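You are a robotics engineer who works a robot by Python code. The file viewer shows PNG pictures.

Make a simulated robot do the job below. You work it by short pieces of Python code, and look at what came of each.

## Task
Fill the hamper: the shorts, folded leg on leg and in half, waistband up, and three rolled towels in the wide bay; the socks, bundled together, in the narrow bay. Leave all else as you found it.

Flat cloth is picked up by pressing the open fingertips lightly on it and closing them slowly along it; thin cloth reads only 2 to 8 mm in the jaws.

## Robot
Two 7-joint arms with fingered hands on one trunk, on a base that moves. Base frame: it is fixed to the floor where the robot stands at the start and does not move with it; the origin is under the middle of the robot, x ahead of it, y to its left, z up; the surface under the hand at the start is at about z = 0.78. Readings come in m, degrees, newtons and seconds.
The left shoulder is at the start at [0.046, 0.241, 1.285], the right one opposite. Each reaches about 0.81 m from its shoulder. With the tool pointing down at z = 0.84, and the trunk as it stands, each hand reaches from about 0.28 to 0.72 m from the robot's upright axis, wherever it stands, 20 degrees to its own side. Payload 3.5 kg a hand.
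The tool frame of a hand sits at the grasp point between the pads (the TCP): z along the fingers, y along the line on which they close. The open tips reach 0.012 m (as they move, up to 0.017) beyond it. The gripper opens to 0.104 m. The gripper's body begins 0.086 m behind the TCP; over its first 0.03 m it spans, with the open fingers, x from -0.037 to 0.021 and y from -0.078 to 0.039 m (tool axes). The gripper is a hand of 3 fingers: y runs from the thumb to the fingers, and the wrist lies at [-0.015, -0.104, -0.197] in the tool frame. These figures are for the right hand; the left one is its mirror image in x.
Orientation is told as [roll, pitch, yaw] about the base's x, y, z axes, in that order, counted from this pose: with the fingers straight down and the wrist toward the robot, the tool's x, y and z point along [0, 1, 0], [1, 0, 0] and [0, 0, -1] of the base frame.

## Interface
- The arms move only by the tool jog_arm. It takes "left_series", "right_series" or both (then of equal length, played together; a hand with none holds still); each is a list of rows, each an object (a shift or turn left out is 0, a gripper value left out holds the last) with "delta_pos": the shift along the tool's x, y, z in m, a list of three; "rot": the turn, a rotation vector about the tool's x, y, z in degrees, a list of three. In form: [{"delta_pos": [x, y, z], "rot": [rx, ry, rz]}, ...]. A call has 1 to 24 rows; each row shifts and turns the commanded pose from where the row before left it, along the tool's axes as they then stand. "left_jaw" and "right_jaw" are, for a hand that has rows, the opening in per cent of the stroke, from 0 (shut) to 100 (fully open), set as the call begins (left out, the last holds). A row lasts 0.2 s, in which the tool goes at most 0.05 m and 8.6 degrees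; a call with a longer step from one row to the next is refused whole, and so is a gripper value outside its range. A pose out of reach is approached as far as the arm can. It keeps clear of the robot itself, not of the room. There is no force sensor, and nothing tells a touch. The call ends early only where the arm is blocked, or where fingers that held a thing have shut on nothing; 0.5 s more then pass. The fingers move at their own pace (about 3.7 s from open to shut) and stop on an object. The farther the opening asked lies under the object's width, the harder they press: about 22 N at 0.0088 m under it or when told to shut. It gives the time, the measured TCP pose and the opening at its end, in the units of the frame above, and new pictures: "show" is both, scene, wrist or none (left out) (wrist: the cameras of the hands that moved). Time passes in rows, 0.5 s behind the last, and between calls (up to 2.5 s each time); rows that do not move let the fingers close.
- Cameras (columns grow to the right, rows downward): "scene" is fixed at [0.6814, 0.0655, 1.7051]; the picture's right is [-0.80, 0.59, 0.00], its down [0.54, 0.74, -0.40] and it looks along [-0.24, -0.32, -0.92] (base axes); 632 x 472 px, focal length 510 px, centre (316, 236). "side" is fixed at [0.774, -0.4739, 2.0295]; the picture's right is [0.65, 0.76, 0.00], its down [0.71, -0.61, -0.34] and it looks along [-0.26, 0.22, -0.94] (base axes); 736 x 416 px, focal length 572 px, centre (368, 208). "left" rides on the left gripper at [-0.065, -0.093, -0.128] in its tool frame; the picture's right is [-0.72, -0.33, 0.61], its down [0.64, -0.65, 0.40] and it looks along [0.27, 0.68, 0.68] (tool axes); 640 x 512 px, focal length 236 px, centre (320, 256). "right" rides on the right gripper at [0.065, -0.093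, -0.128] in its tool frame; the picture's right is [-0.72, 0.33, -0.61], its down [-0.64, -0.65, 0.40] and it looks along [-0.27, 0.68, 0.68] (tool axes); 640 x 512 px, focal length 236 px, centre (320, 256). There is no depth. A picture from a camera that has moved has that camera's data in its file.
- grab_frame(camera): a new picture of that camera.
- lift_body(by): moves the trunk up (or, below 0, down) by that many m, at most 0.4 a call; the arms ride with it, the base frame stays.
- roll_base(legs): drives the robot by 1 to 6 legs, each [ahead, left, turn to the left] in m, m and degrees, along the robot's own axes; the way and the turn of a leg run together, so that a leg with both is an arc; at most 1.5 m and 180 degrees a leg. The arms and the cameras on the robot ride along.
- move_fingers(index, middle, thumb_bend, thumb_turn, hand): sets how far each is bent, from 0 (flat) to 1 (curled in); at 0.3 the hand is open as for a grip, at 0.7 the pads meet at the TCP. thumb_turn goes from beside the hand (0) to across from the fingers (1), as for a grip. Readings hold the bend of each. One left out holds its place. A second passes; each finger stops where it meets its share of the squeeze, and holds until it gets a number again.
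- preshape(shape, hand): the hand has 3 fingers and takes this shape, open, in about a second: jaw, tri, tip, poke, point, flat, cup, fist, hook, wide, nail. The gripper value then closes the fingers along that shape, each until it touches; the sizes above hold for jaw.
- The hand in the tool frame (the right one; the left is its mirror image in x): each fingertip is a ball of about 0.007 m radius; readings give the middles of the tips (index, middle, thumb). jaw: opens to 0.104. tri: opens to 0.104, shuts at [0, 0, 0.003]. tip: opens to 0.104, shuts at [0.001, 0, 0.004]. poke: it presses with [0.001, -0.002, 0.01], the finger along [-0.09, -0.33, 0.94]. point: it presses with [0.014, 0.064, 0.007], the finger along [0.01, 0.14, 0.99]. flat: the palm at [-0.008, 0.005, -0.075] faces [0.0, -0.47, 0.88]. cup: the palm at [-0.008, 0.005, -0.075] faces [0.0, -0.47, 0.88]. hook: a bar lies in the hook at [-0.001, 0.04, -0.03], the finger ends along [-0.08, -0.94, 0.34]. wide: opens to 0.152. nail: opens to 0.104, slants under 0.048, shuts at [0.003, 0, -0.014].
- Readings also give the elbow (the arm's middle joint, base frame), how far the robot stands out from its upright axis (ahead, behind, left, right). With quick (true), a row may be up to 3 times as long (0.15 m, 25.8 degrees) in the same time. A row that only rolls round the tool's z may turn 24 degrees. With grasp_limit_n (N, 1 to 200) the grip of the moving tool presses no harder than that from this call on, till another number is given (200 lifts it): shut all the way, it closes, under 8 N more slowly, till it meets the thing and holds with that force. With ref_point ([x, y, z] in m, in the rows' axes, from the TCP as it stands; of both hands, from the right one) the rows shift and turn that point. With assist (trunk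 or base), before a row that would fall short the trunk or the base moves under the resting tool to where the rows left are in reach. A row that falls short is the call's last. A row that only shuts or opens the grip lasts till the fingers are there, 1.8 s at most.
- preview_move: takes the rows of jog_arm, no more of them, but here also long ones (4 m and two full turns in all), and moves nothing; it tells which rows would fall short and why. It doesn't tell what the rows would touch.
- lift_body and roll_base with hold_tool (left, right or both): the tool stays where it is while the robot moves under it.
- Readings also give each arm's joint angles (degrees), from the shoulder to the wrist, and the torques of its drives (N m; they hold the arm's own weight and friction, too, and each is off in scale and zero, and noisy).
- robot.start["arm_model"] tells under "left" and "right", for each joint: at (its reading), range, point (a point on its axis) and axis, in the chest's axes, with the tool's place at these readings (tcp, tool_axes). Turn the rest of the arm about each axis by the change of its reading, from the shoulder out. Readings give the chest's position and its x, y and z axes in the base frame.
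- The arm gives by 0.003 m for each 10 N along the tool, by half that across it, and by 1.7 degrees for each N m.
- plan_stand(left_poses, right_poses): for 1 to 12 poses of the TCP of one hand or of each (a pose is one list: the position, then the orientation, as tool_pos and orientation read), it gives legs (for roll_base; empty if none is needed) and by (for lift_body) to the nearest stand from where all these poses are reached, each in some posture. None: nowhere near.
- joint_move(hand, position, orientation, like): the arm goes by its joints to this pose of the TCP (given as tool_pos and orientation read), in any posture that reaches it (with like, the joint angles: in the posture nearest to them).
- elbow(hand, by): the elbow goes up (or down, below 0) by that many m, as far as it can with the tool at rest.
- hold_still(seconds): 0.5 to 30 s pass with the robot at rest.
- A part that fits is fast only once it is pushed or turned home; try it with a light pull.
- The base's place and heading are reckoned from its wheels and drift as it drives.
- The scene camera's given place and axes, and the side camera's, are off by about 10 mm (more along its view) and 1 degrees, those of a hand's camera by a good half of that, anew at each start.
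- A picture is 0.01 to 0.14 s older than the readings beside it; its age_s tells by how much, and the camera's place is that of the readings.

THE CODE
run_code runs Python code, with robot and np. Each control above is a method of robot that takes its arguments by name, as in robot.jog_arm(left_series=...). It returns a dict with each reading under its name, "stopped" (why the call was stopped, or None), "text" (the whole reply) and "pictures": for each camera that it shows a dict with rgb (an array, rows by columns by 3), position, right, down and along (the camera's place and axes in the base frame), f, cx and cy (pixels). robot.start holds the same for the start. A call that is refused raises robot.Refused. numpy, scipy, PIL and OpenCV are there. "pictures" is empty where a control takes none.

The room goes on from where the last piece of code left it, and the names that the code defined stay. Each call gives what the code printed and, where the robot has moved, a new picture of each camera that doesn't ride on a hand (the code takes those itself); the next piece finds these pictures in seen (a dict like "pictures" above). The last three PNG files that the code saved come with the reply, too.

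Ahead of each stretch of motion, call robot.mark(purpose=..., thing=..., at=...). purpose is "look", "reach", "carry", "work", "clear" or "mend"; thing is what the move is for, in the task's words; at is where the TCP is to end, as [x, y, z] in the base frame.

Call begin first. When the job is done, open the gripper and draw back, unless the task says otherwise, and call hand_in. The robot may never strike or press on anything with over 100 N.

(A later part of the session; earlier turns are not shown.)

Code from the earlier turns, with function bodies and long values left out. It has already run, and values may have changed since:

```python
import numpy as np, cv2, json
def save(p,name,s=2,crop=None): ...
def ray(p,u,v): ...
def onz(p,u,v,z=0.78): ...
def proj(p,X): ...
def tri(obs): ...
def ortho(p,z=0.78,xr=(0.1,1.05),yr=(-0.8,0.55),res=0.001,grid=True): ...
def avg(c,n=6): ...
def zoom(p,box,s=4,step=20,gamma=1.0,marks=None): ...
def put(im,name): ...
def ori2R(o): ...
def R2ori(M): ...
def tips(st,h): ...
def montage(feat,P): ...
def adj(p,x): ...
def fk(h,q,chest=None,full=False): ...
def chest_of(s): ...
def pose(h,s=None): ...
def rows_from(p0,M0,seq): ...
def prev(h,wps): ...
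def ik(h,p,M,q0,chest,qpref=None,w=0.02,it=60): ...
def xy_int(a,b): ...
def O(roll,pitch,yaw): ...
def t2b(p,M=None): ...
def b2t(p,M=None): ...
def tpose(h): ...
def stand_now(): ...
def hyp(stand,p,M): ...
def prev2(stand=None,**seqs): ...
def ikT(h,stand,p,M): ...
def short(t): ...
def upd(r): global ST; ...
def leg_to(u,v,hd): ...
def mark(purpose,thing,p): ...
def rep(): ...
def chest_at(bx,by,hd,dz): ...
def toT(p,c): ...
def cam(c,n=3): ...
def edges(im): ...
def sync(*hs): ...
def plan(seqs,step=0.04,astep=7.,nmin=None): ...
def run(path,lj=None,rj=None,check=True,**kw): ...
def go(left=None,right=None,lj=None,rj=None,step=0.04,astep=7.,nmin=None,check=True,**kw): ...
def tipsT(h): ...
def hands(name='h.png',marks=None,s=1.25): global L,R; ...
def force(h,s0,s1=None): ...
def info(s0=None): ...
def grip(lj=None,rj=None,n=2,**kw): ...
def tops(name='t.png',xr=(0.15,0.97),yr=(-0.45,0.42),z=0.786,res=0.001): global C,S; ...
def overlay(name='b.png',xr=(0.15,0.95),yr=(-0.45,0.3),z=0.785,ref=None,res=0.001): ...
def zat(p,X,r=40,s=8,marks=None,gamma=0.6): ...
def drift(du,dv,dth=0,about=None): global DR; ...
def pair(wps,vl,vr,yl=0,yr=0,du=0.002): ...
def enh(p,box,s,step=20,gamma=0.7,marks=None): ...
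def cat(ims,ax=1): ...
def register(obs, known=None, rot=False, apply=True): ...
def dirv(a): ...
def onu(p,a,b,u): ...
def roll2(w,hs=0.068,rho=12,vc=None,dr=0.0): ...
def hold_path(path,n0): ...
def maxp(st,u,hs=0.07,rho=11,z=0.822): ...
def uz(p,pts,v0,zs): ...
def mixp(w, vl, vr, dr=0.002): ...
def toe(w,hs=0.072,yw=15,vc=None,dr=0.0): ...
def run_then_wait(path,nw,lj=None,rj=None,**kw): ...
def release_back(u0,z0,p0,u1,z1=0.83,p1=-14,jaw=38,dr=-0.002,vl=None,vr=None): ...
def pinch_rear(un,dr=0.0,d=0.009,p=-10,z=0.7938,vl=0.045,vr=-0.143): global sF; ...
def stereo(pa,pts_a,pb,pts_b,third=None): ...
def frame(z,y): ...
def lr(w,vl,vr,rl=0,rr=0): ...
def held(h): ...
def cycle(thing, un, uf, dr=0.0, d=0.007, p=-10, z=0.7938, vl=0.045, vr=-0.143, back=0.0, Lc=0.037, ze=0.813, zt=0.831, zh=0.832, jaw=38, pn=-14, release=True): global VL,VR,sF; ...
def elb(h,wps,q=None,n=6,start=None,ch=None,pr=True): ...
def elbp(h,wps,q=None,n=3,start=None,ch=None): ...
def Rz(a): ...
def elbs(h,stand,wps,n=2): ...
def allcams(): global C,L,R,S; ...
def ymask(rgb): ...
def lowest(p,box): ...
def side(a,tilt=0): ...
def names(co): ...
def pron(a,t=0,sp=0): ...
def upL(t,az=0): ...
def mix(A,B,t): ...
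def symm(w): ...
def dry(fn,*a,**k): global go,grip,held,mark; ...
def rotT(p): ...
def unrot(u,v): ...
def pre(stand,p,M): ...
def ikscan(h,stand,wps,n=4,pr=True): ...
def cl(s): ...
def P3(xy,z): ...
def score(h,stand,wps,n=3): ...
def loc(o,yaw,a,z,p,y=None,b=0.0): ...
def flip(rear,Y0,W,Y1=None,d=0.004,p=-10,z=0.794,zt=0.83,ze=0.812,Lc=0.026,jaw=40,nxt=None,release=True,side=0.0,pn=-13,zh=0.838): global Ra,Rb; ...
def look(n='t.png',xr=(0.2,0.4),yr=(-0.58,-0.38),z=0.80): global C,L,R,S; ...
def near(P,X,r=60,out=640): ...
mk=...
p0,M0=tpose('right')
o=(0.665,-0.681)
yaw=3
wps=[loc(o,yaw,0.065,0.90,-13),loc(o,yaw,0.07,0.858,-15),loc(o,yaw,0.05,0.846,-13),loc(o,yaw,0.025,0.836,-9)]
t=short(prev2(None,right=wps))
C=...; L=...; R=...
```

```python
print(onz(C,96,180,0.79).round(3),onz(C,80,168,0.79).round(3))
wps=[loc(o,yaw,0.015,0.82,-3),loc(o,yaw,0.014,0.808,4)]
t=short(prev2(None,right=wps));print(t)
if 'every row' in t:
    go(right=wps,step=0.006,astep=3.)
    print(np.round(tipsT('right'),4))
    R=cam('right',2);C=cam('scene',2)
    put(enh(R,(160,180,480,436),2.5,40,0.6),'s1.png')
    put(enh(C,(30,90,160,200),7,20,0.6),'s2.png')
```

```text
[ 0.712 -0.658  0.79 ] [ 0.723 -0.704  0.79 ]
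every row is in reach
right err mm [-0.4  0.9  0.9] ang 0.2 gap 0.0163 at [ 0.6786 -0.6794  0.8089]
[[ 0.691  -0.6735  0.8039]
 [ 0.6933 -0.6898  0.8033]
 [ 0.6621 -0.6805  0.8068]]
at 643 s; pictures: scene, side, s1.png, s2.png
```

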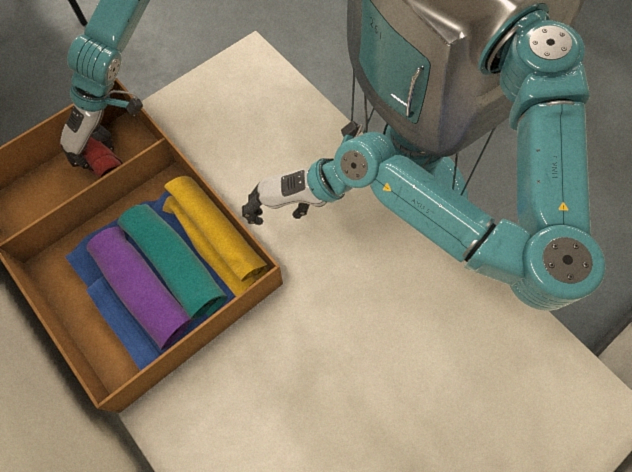

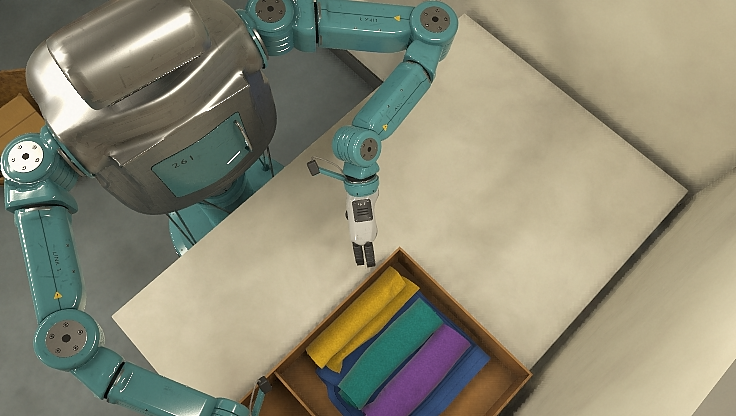

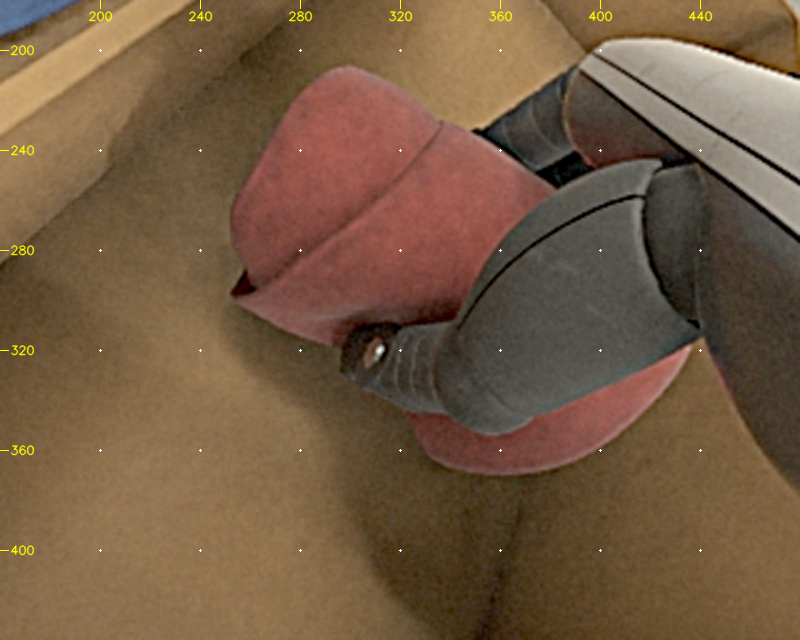

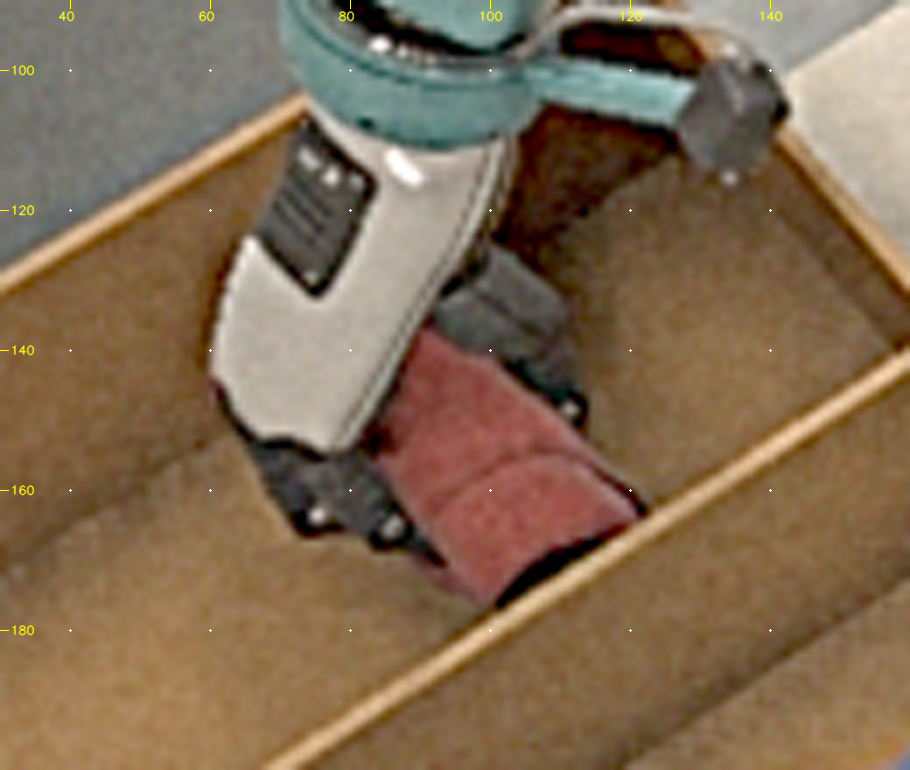

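```python
mark('clear','socks',np.array([0.68,-0.68,0.96]))
go(right=[loc(o,yaw,0.026,0.810,4)],rj=92,nmin=9,step=0.002)
print(np.round(tipsT('right'),4))
R=cam('right',2);C=cam('scene',2)
put(enh(R,(160,180,480,436),2.5,40,0.6),'s1.png')
put(enh(C,(30,90,160,200),7,20,0.6),'s2.png')
```

```text
right err mm [-0.7  0.7 -0.2] ang 0.1 gap 0.0968 at [ 0.6902 -0.6789  0.8098]
[[ 0.7446 -0.6697  0.8024]
 [ 0.7457 -0.6871  0.8019]
 [ 0.6347 -0.6815  0.8106]]
at 645 s; pictures: scene, side, s1.png, s2.png
```

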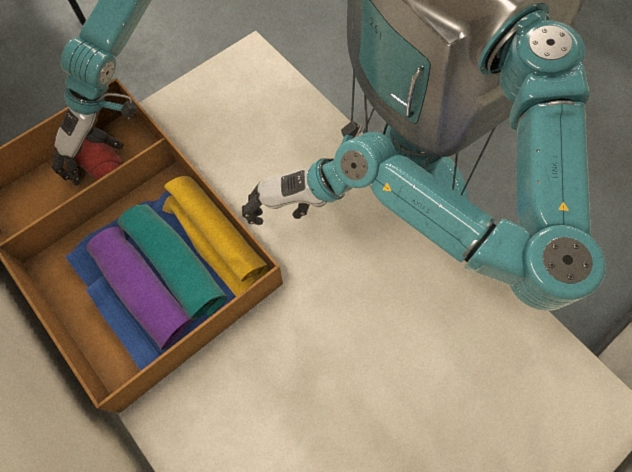

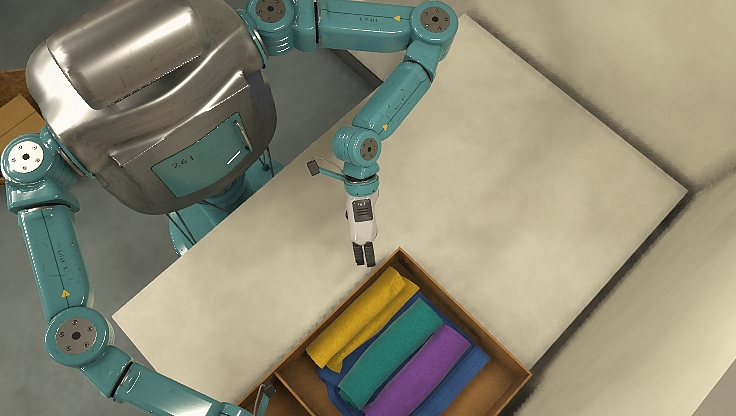

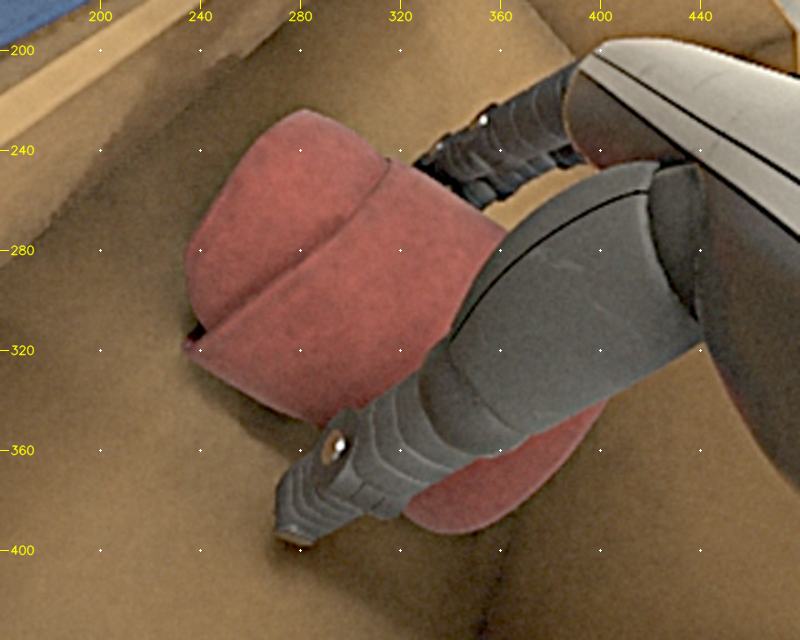

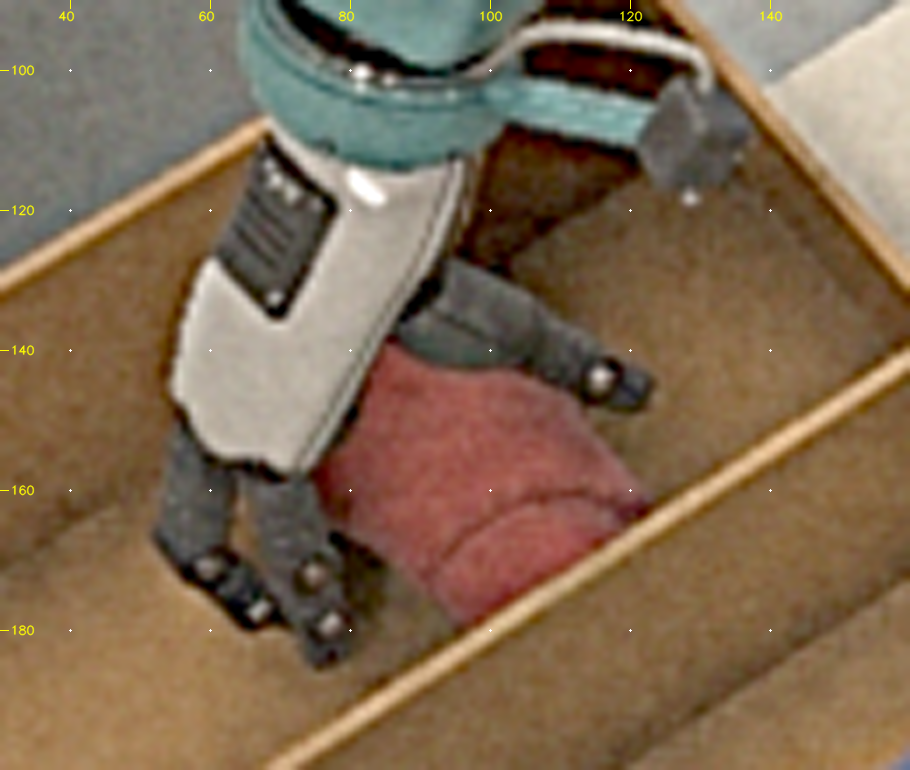

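```python
go(right=[loc(o,yaw,0.022,0.86,2),loc(o,yaw,0.0,0.97,-5)],step=[0.015,0.03])
R=cam('right',3);C=cam('scene',3);S=cam('side',3);L=cam('left',3)
put(enh(R,(0,0,640,512),1.6,40,0.7),'s1.png')
put(enh(C,(0,70,300,420),3,40,0.7),'s2.png')
put(enh(S,(220,230,550,416),3.5,40,0.7),'s3.png')
```

```text
right err mm [-1.   0.6  0.1] ang 0.2 gap 0.0968 at [ 0.664  -0.6804  0.9701]
at 647 s; pictures: scene, side, s1.png, s2.png, s3.png
```

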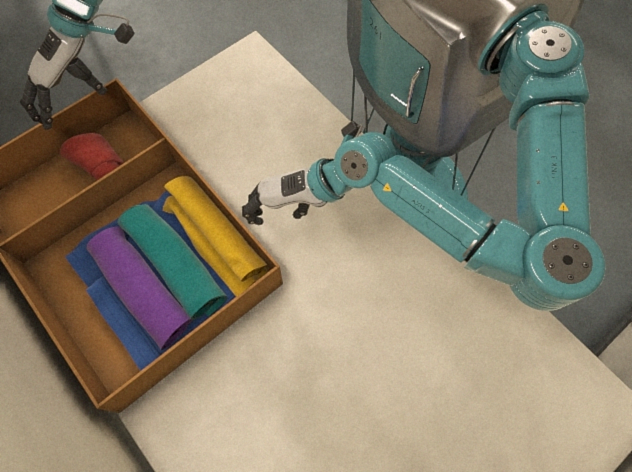

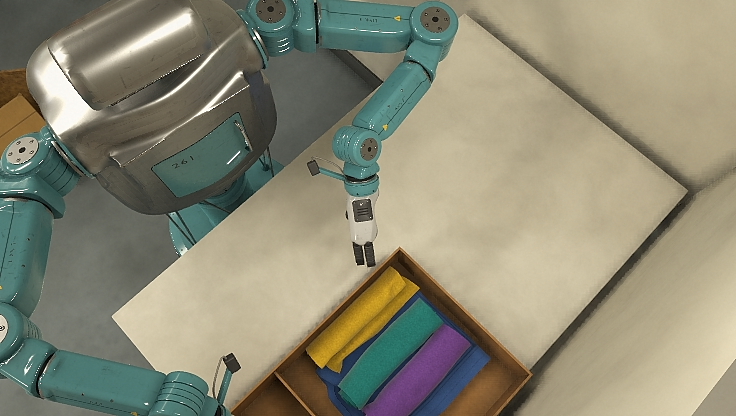

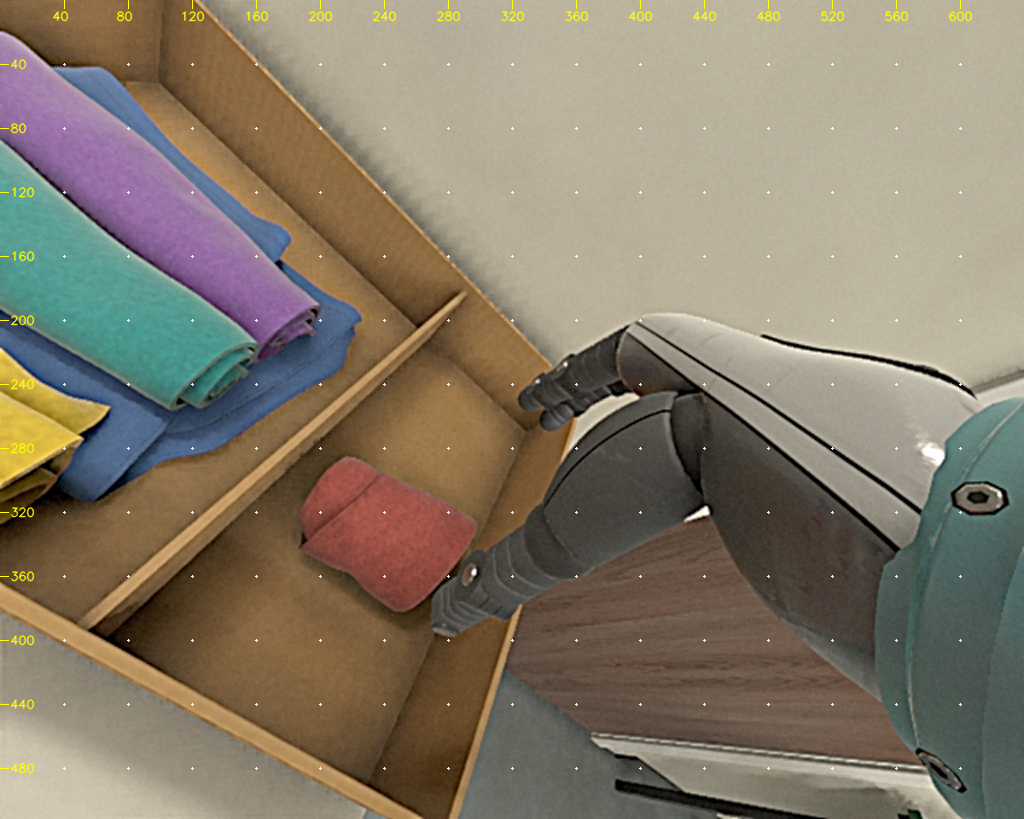

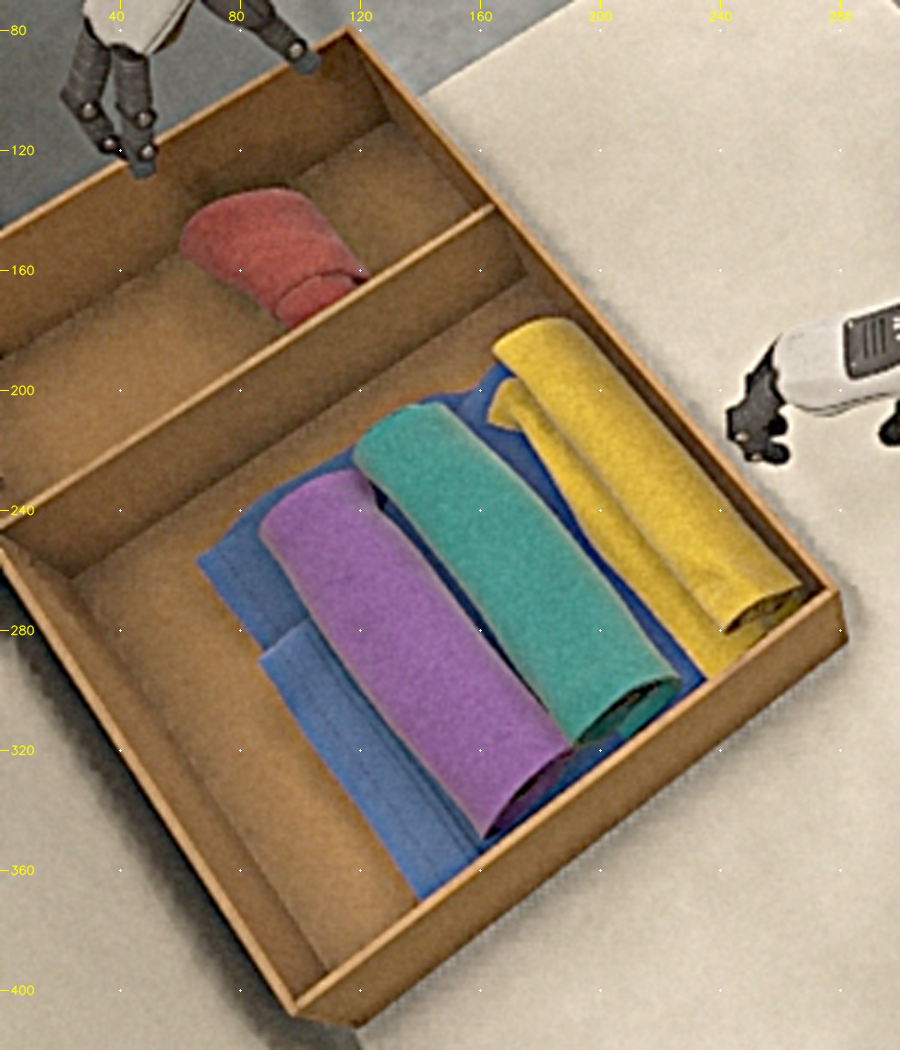

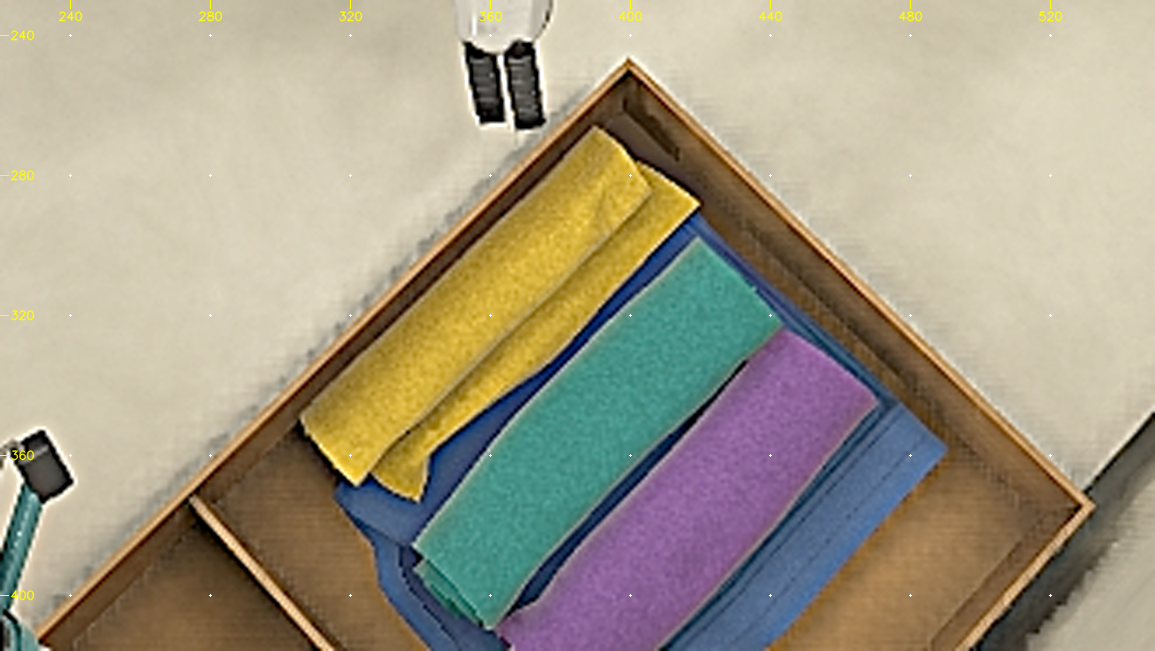

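```python
wl=[(np.array([0.44,-0.24,0.97]),O(0,-10,-28))]
wr=[(np.array([0.46,-0.66,0.99]),O(0,-10,8))]
t=short(prev2(None,left=wl,right=wr));print(t)
if 'every row' in t:
    mark('clear','hamper',wr[0][0])
    go(left=wl,right=wr,lj=100,rj=100,step=0.03,nmin=8)
rep()
tops('t.png',(0.15,0.97),(-0.85,-0.1),0.80,0.001)
```

```text
left hand would fall short: row 1 (row 1: joint 4 at its end (1 is at the shoulder); short by 0.04 m and 2.0 degrees; the last pose is in reach with the trunk moved by 0.1 m; with assist the robot looks for a p
left [ 0.5064 -0.3056  0.92  ] [  0.1  -8.1 -35.1] gap 0.0502 q [92.9, 57.1, -86.0, 131.5, 49.0, -61.0, 54.8] elbow [0.33 0.05 1.1 ]
right [ 0.664  -0.6804  0.9701] [-0.1 -4.8  3.1] gap 0.0968 q [114.2, 38.2, -104.6, 80.2, 74.9, -50.8, 41.1] elbow [ 0.3  -0.83  1.18]
stand [ 3.000e-03 -3.890e-01 -6.445e+00 -1.560e-01] t 647.3
at 647 s; pictures: scene, side, t.png
```

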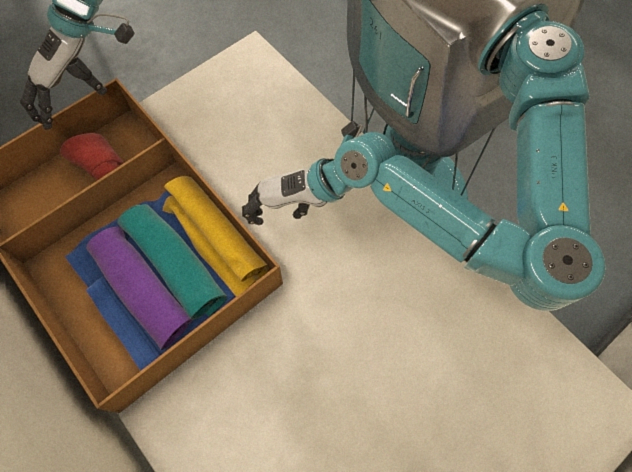

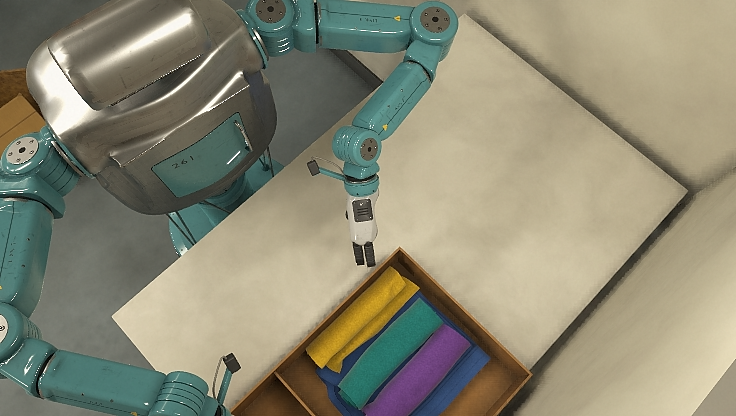

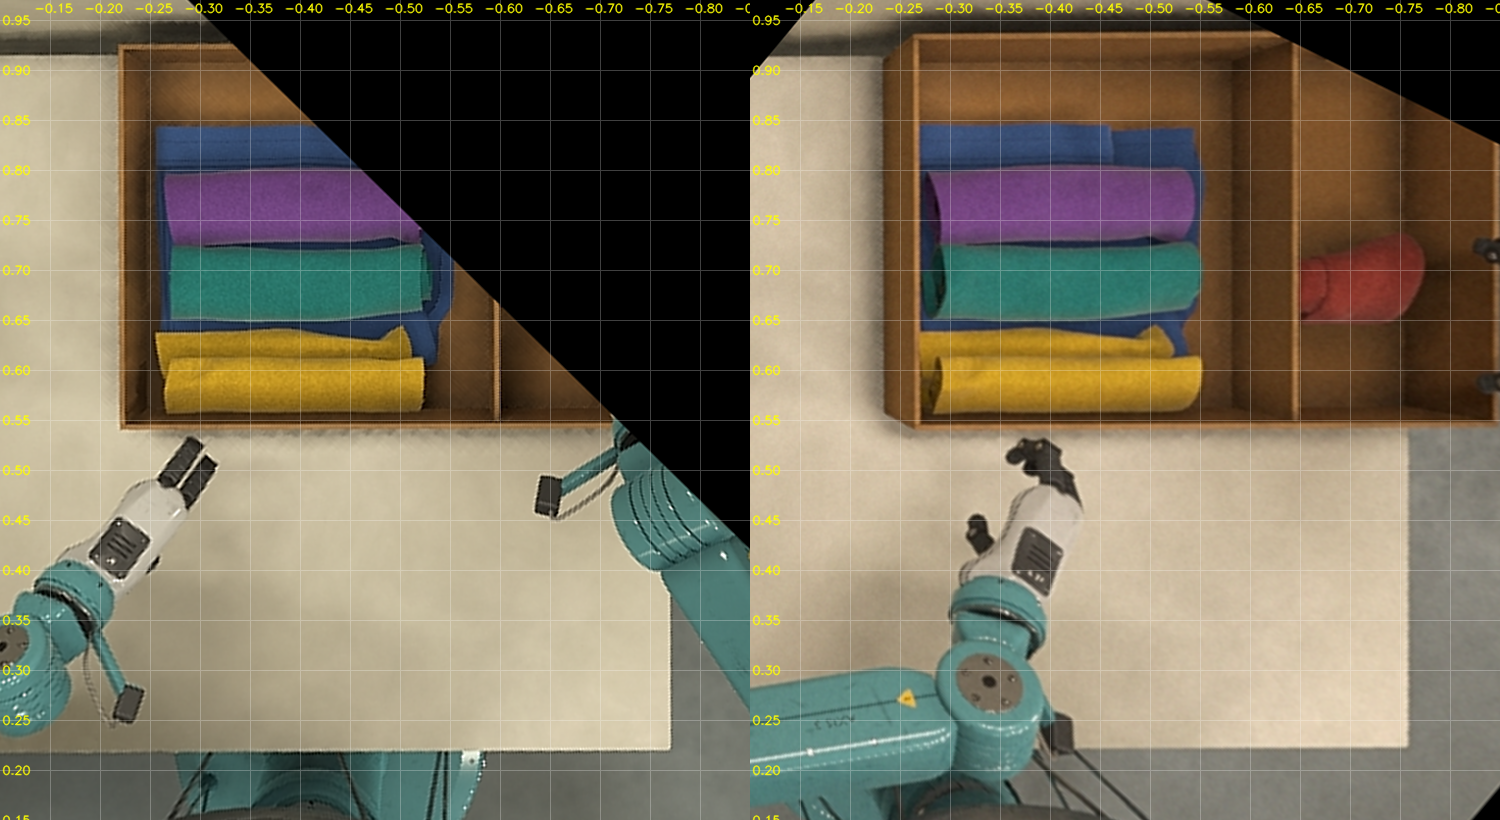

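```python
wl=[(np.array([0.49,-0.12,0.95]),O(0,-8,-22))]
wr=[(np.array([0.48,-0.70,0.99]),O(0,-5,15))]
elbp('left',wl);elbp('right',wr)
t=short(prev2(None,left=wl,right=wr));print(t)
if 'every row' in t:
    mark('clear','hamper',wr[0][0])
    go(left=wl,right=wr,lj=100,rj=100,step=0.03,nmin=8)
rep()
tops('t.png',(0.15,0.97),(-0.85,-0.1),0.80,0.001)
```

```text
[ 0.501 -0.244  0.93 ] err 0.0001 q [ 94.  69. -85. 135.  53. -58.  51.] elb [0.285 0.092 1.111] wr [ 0.396 -0.165  1.111]
[ 0.496 -0.182  0.94 ] err 0.0001 q [ 95.  82. -84. 137.  59. -55.  45.] elb [0.228 0.121 1.12 ] wr [ 0.385 -0.111  1.121]
[ 0.49 -0.12  0.95] err 0.0001 q [ 96.  93. -83. 136.  66. -52.  36.] elb [0.171 0.136 1.128] wr [ 0.374 -0.057  1.131]
[ 0.603 -0.687  0.977] err 0.0002 q [ 118.   49. -105.   98.   73.  -52.   44.] elb [ 0.254 -0.875  1.18 ] wr [ 0.485 -0.717  1.164]
[ 0.542 -0.694  0.983] err 0.0001 q [ 121.   60. -106.  112.   72.  -54.   43.] elb [ 0.207 -0.906  1.177] wr [ 0.425 -0.732  1.171]
[ 0.48 -0.7   0.99] err 0.0001 q [ 124.   71. -105.  125.   75.  -56.   39.] elb [ 0.155 -0.928  1.167] wr [ 0.367 -0.746  1.177]
every row is in reach
left err mm [-0.9  1.3  0.1] ang 0.1 gap 0.0974 at [ 0.4891 -0.1187  0.9501]
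right err mm [-0.8  0.8  0.2] ang 0.2 gap 0.103 at [ 0.4792 -0.6992  0.9902]
left [ 0.4891 -0.1187  0.9501] [ -0.   -7.9 -21.9] gap 0.0974 q [92.6, 92.9, -80.4, 135.5, 66.5, -51.4, 35.8] elbow [0.17 0.14 1.13]
right [ 0.4792 -0.6992  0.9902] [-0.2 -4.9 15.1] gap 0.103 q [123.8, 70.7, -104.8, 124.9, 74.5, -56.6, 39.2] elbow [ 0.16 -0.93  1.17]
stand [ 3.000e-03 -3.890e-01 -6.445e+00 -1.560e-01] t 649.6
at 650 s; pictures: scene, side, t.png
```

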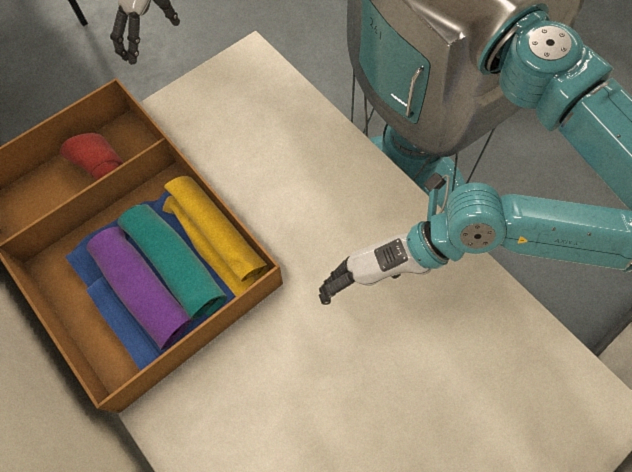

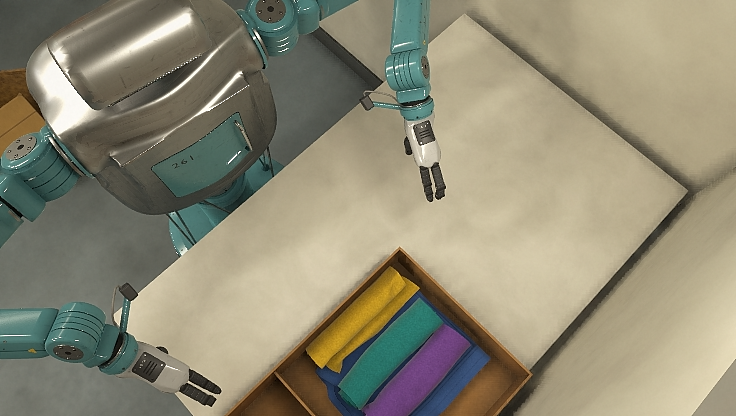

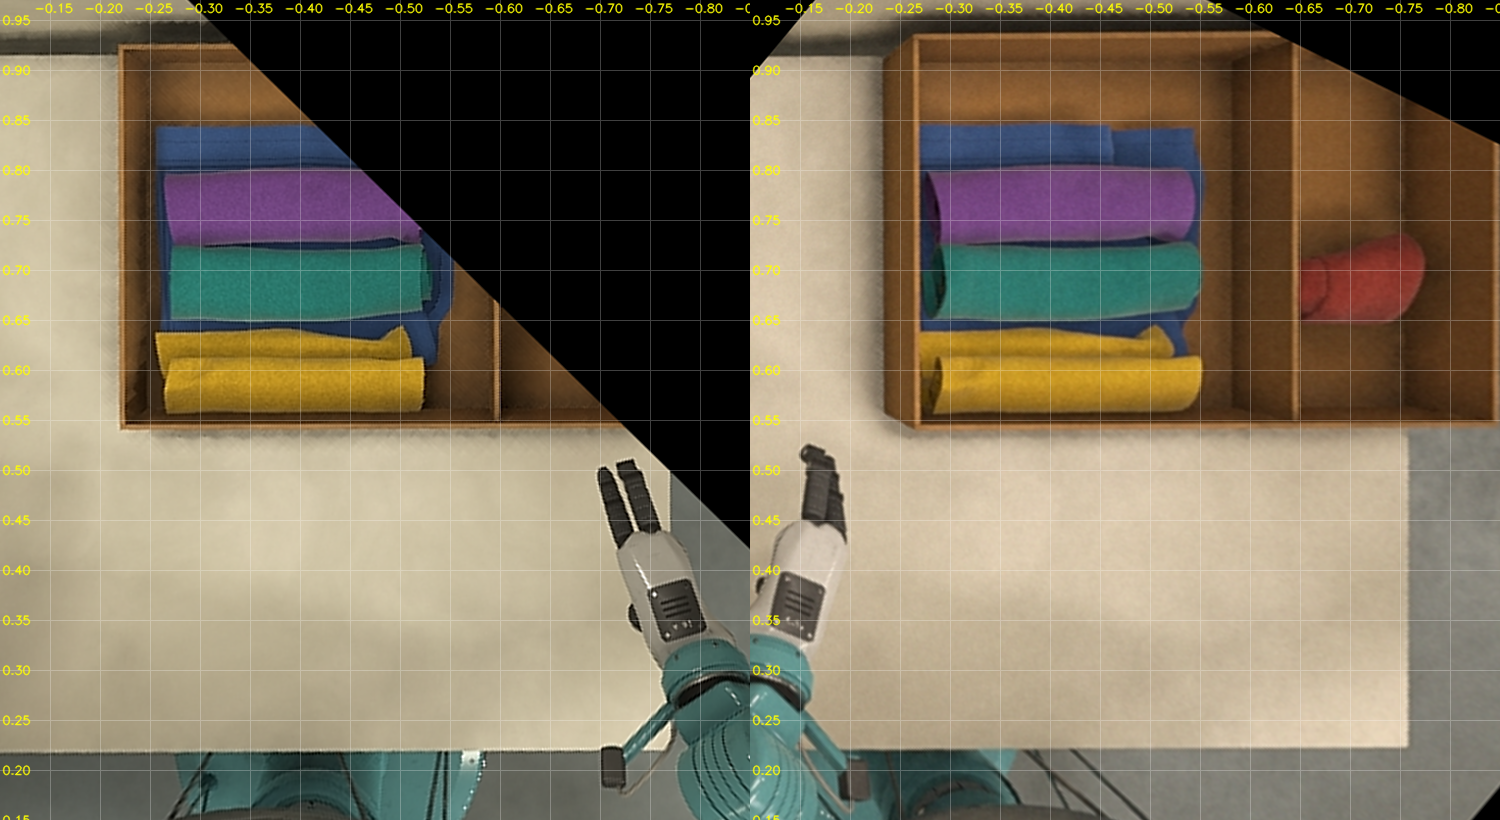

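```python
a=robot.start['pictures']
c=robot.grab_frame(camera='scene')['pictures']['scene']['rgb'];s_=robot.grab_frame(camera='side')['pictures']['side']['rgb']
put(np.hstack([a['scene']['rgb'],c]),'s1.png');put(np.hstack([a['side']['rgb'],s_]),'s2.png')
```

```text
at 652 s; pictures: s1.png, s2.png
```

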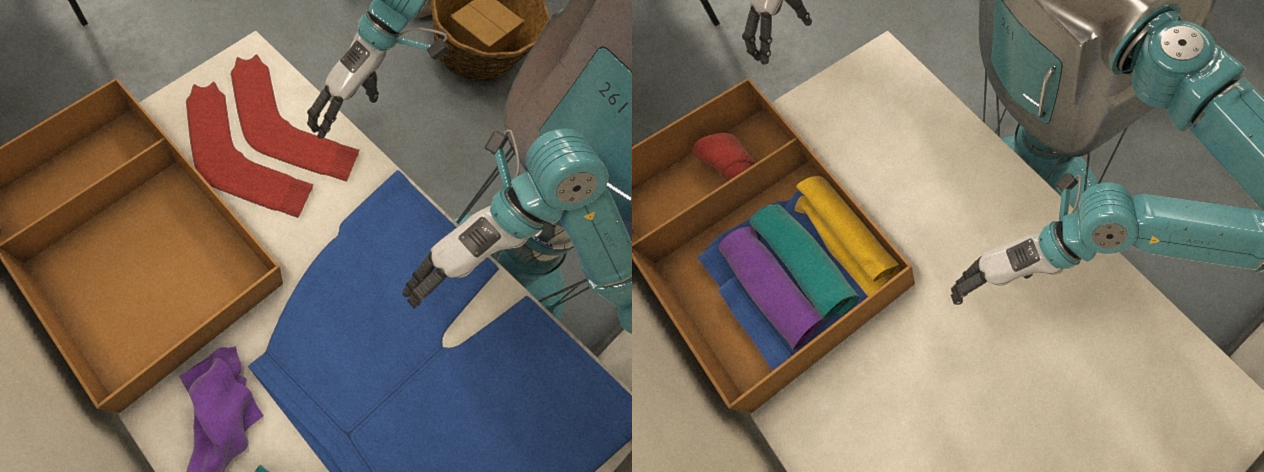

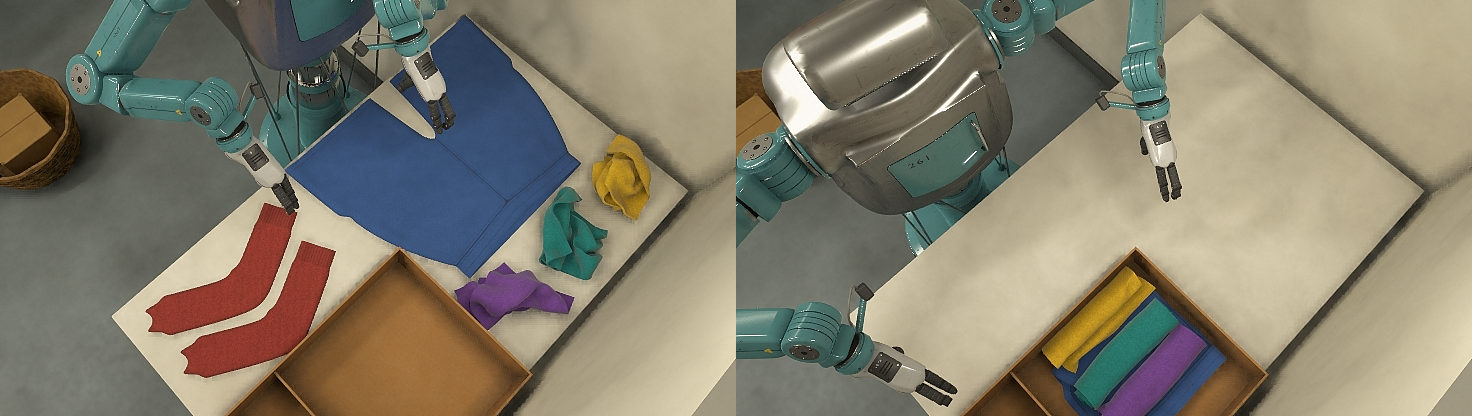

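Request:
hand_in()

```text
Handed in.
```

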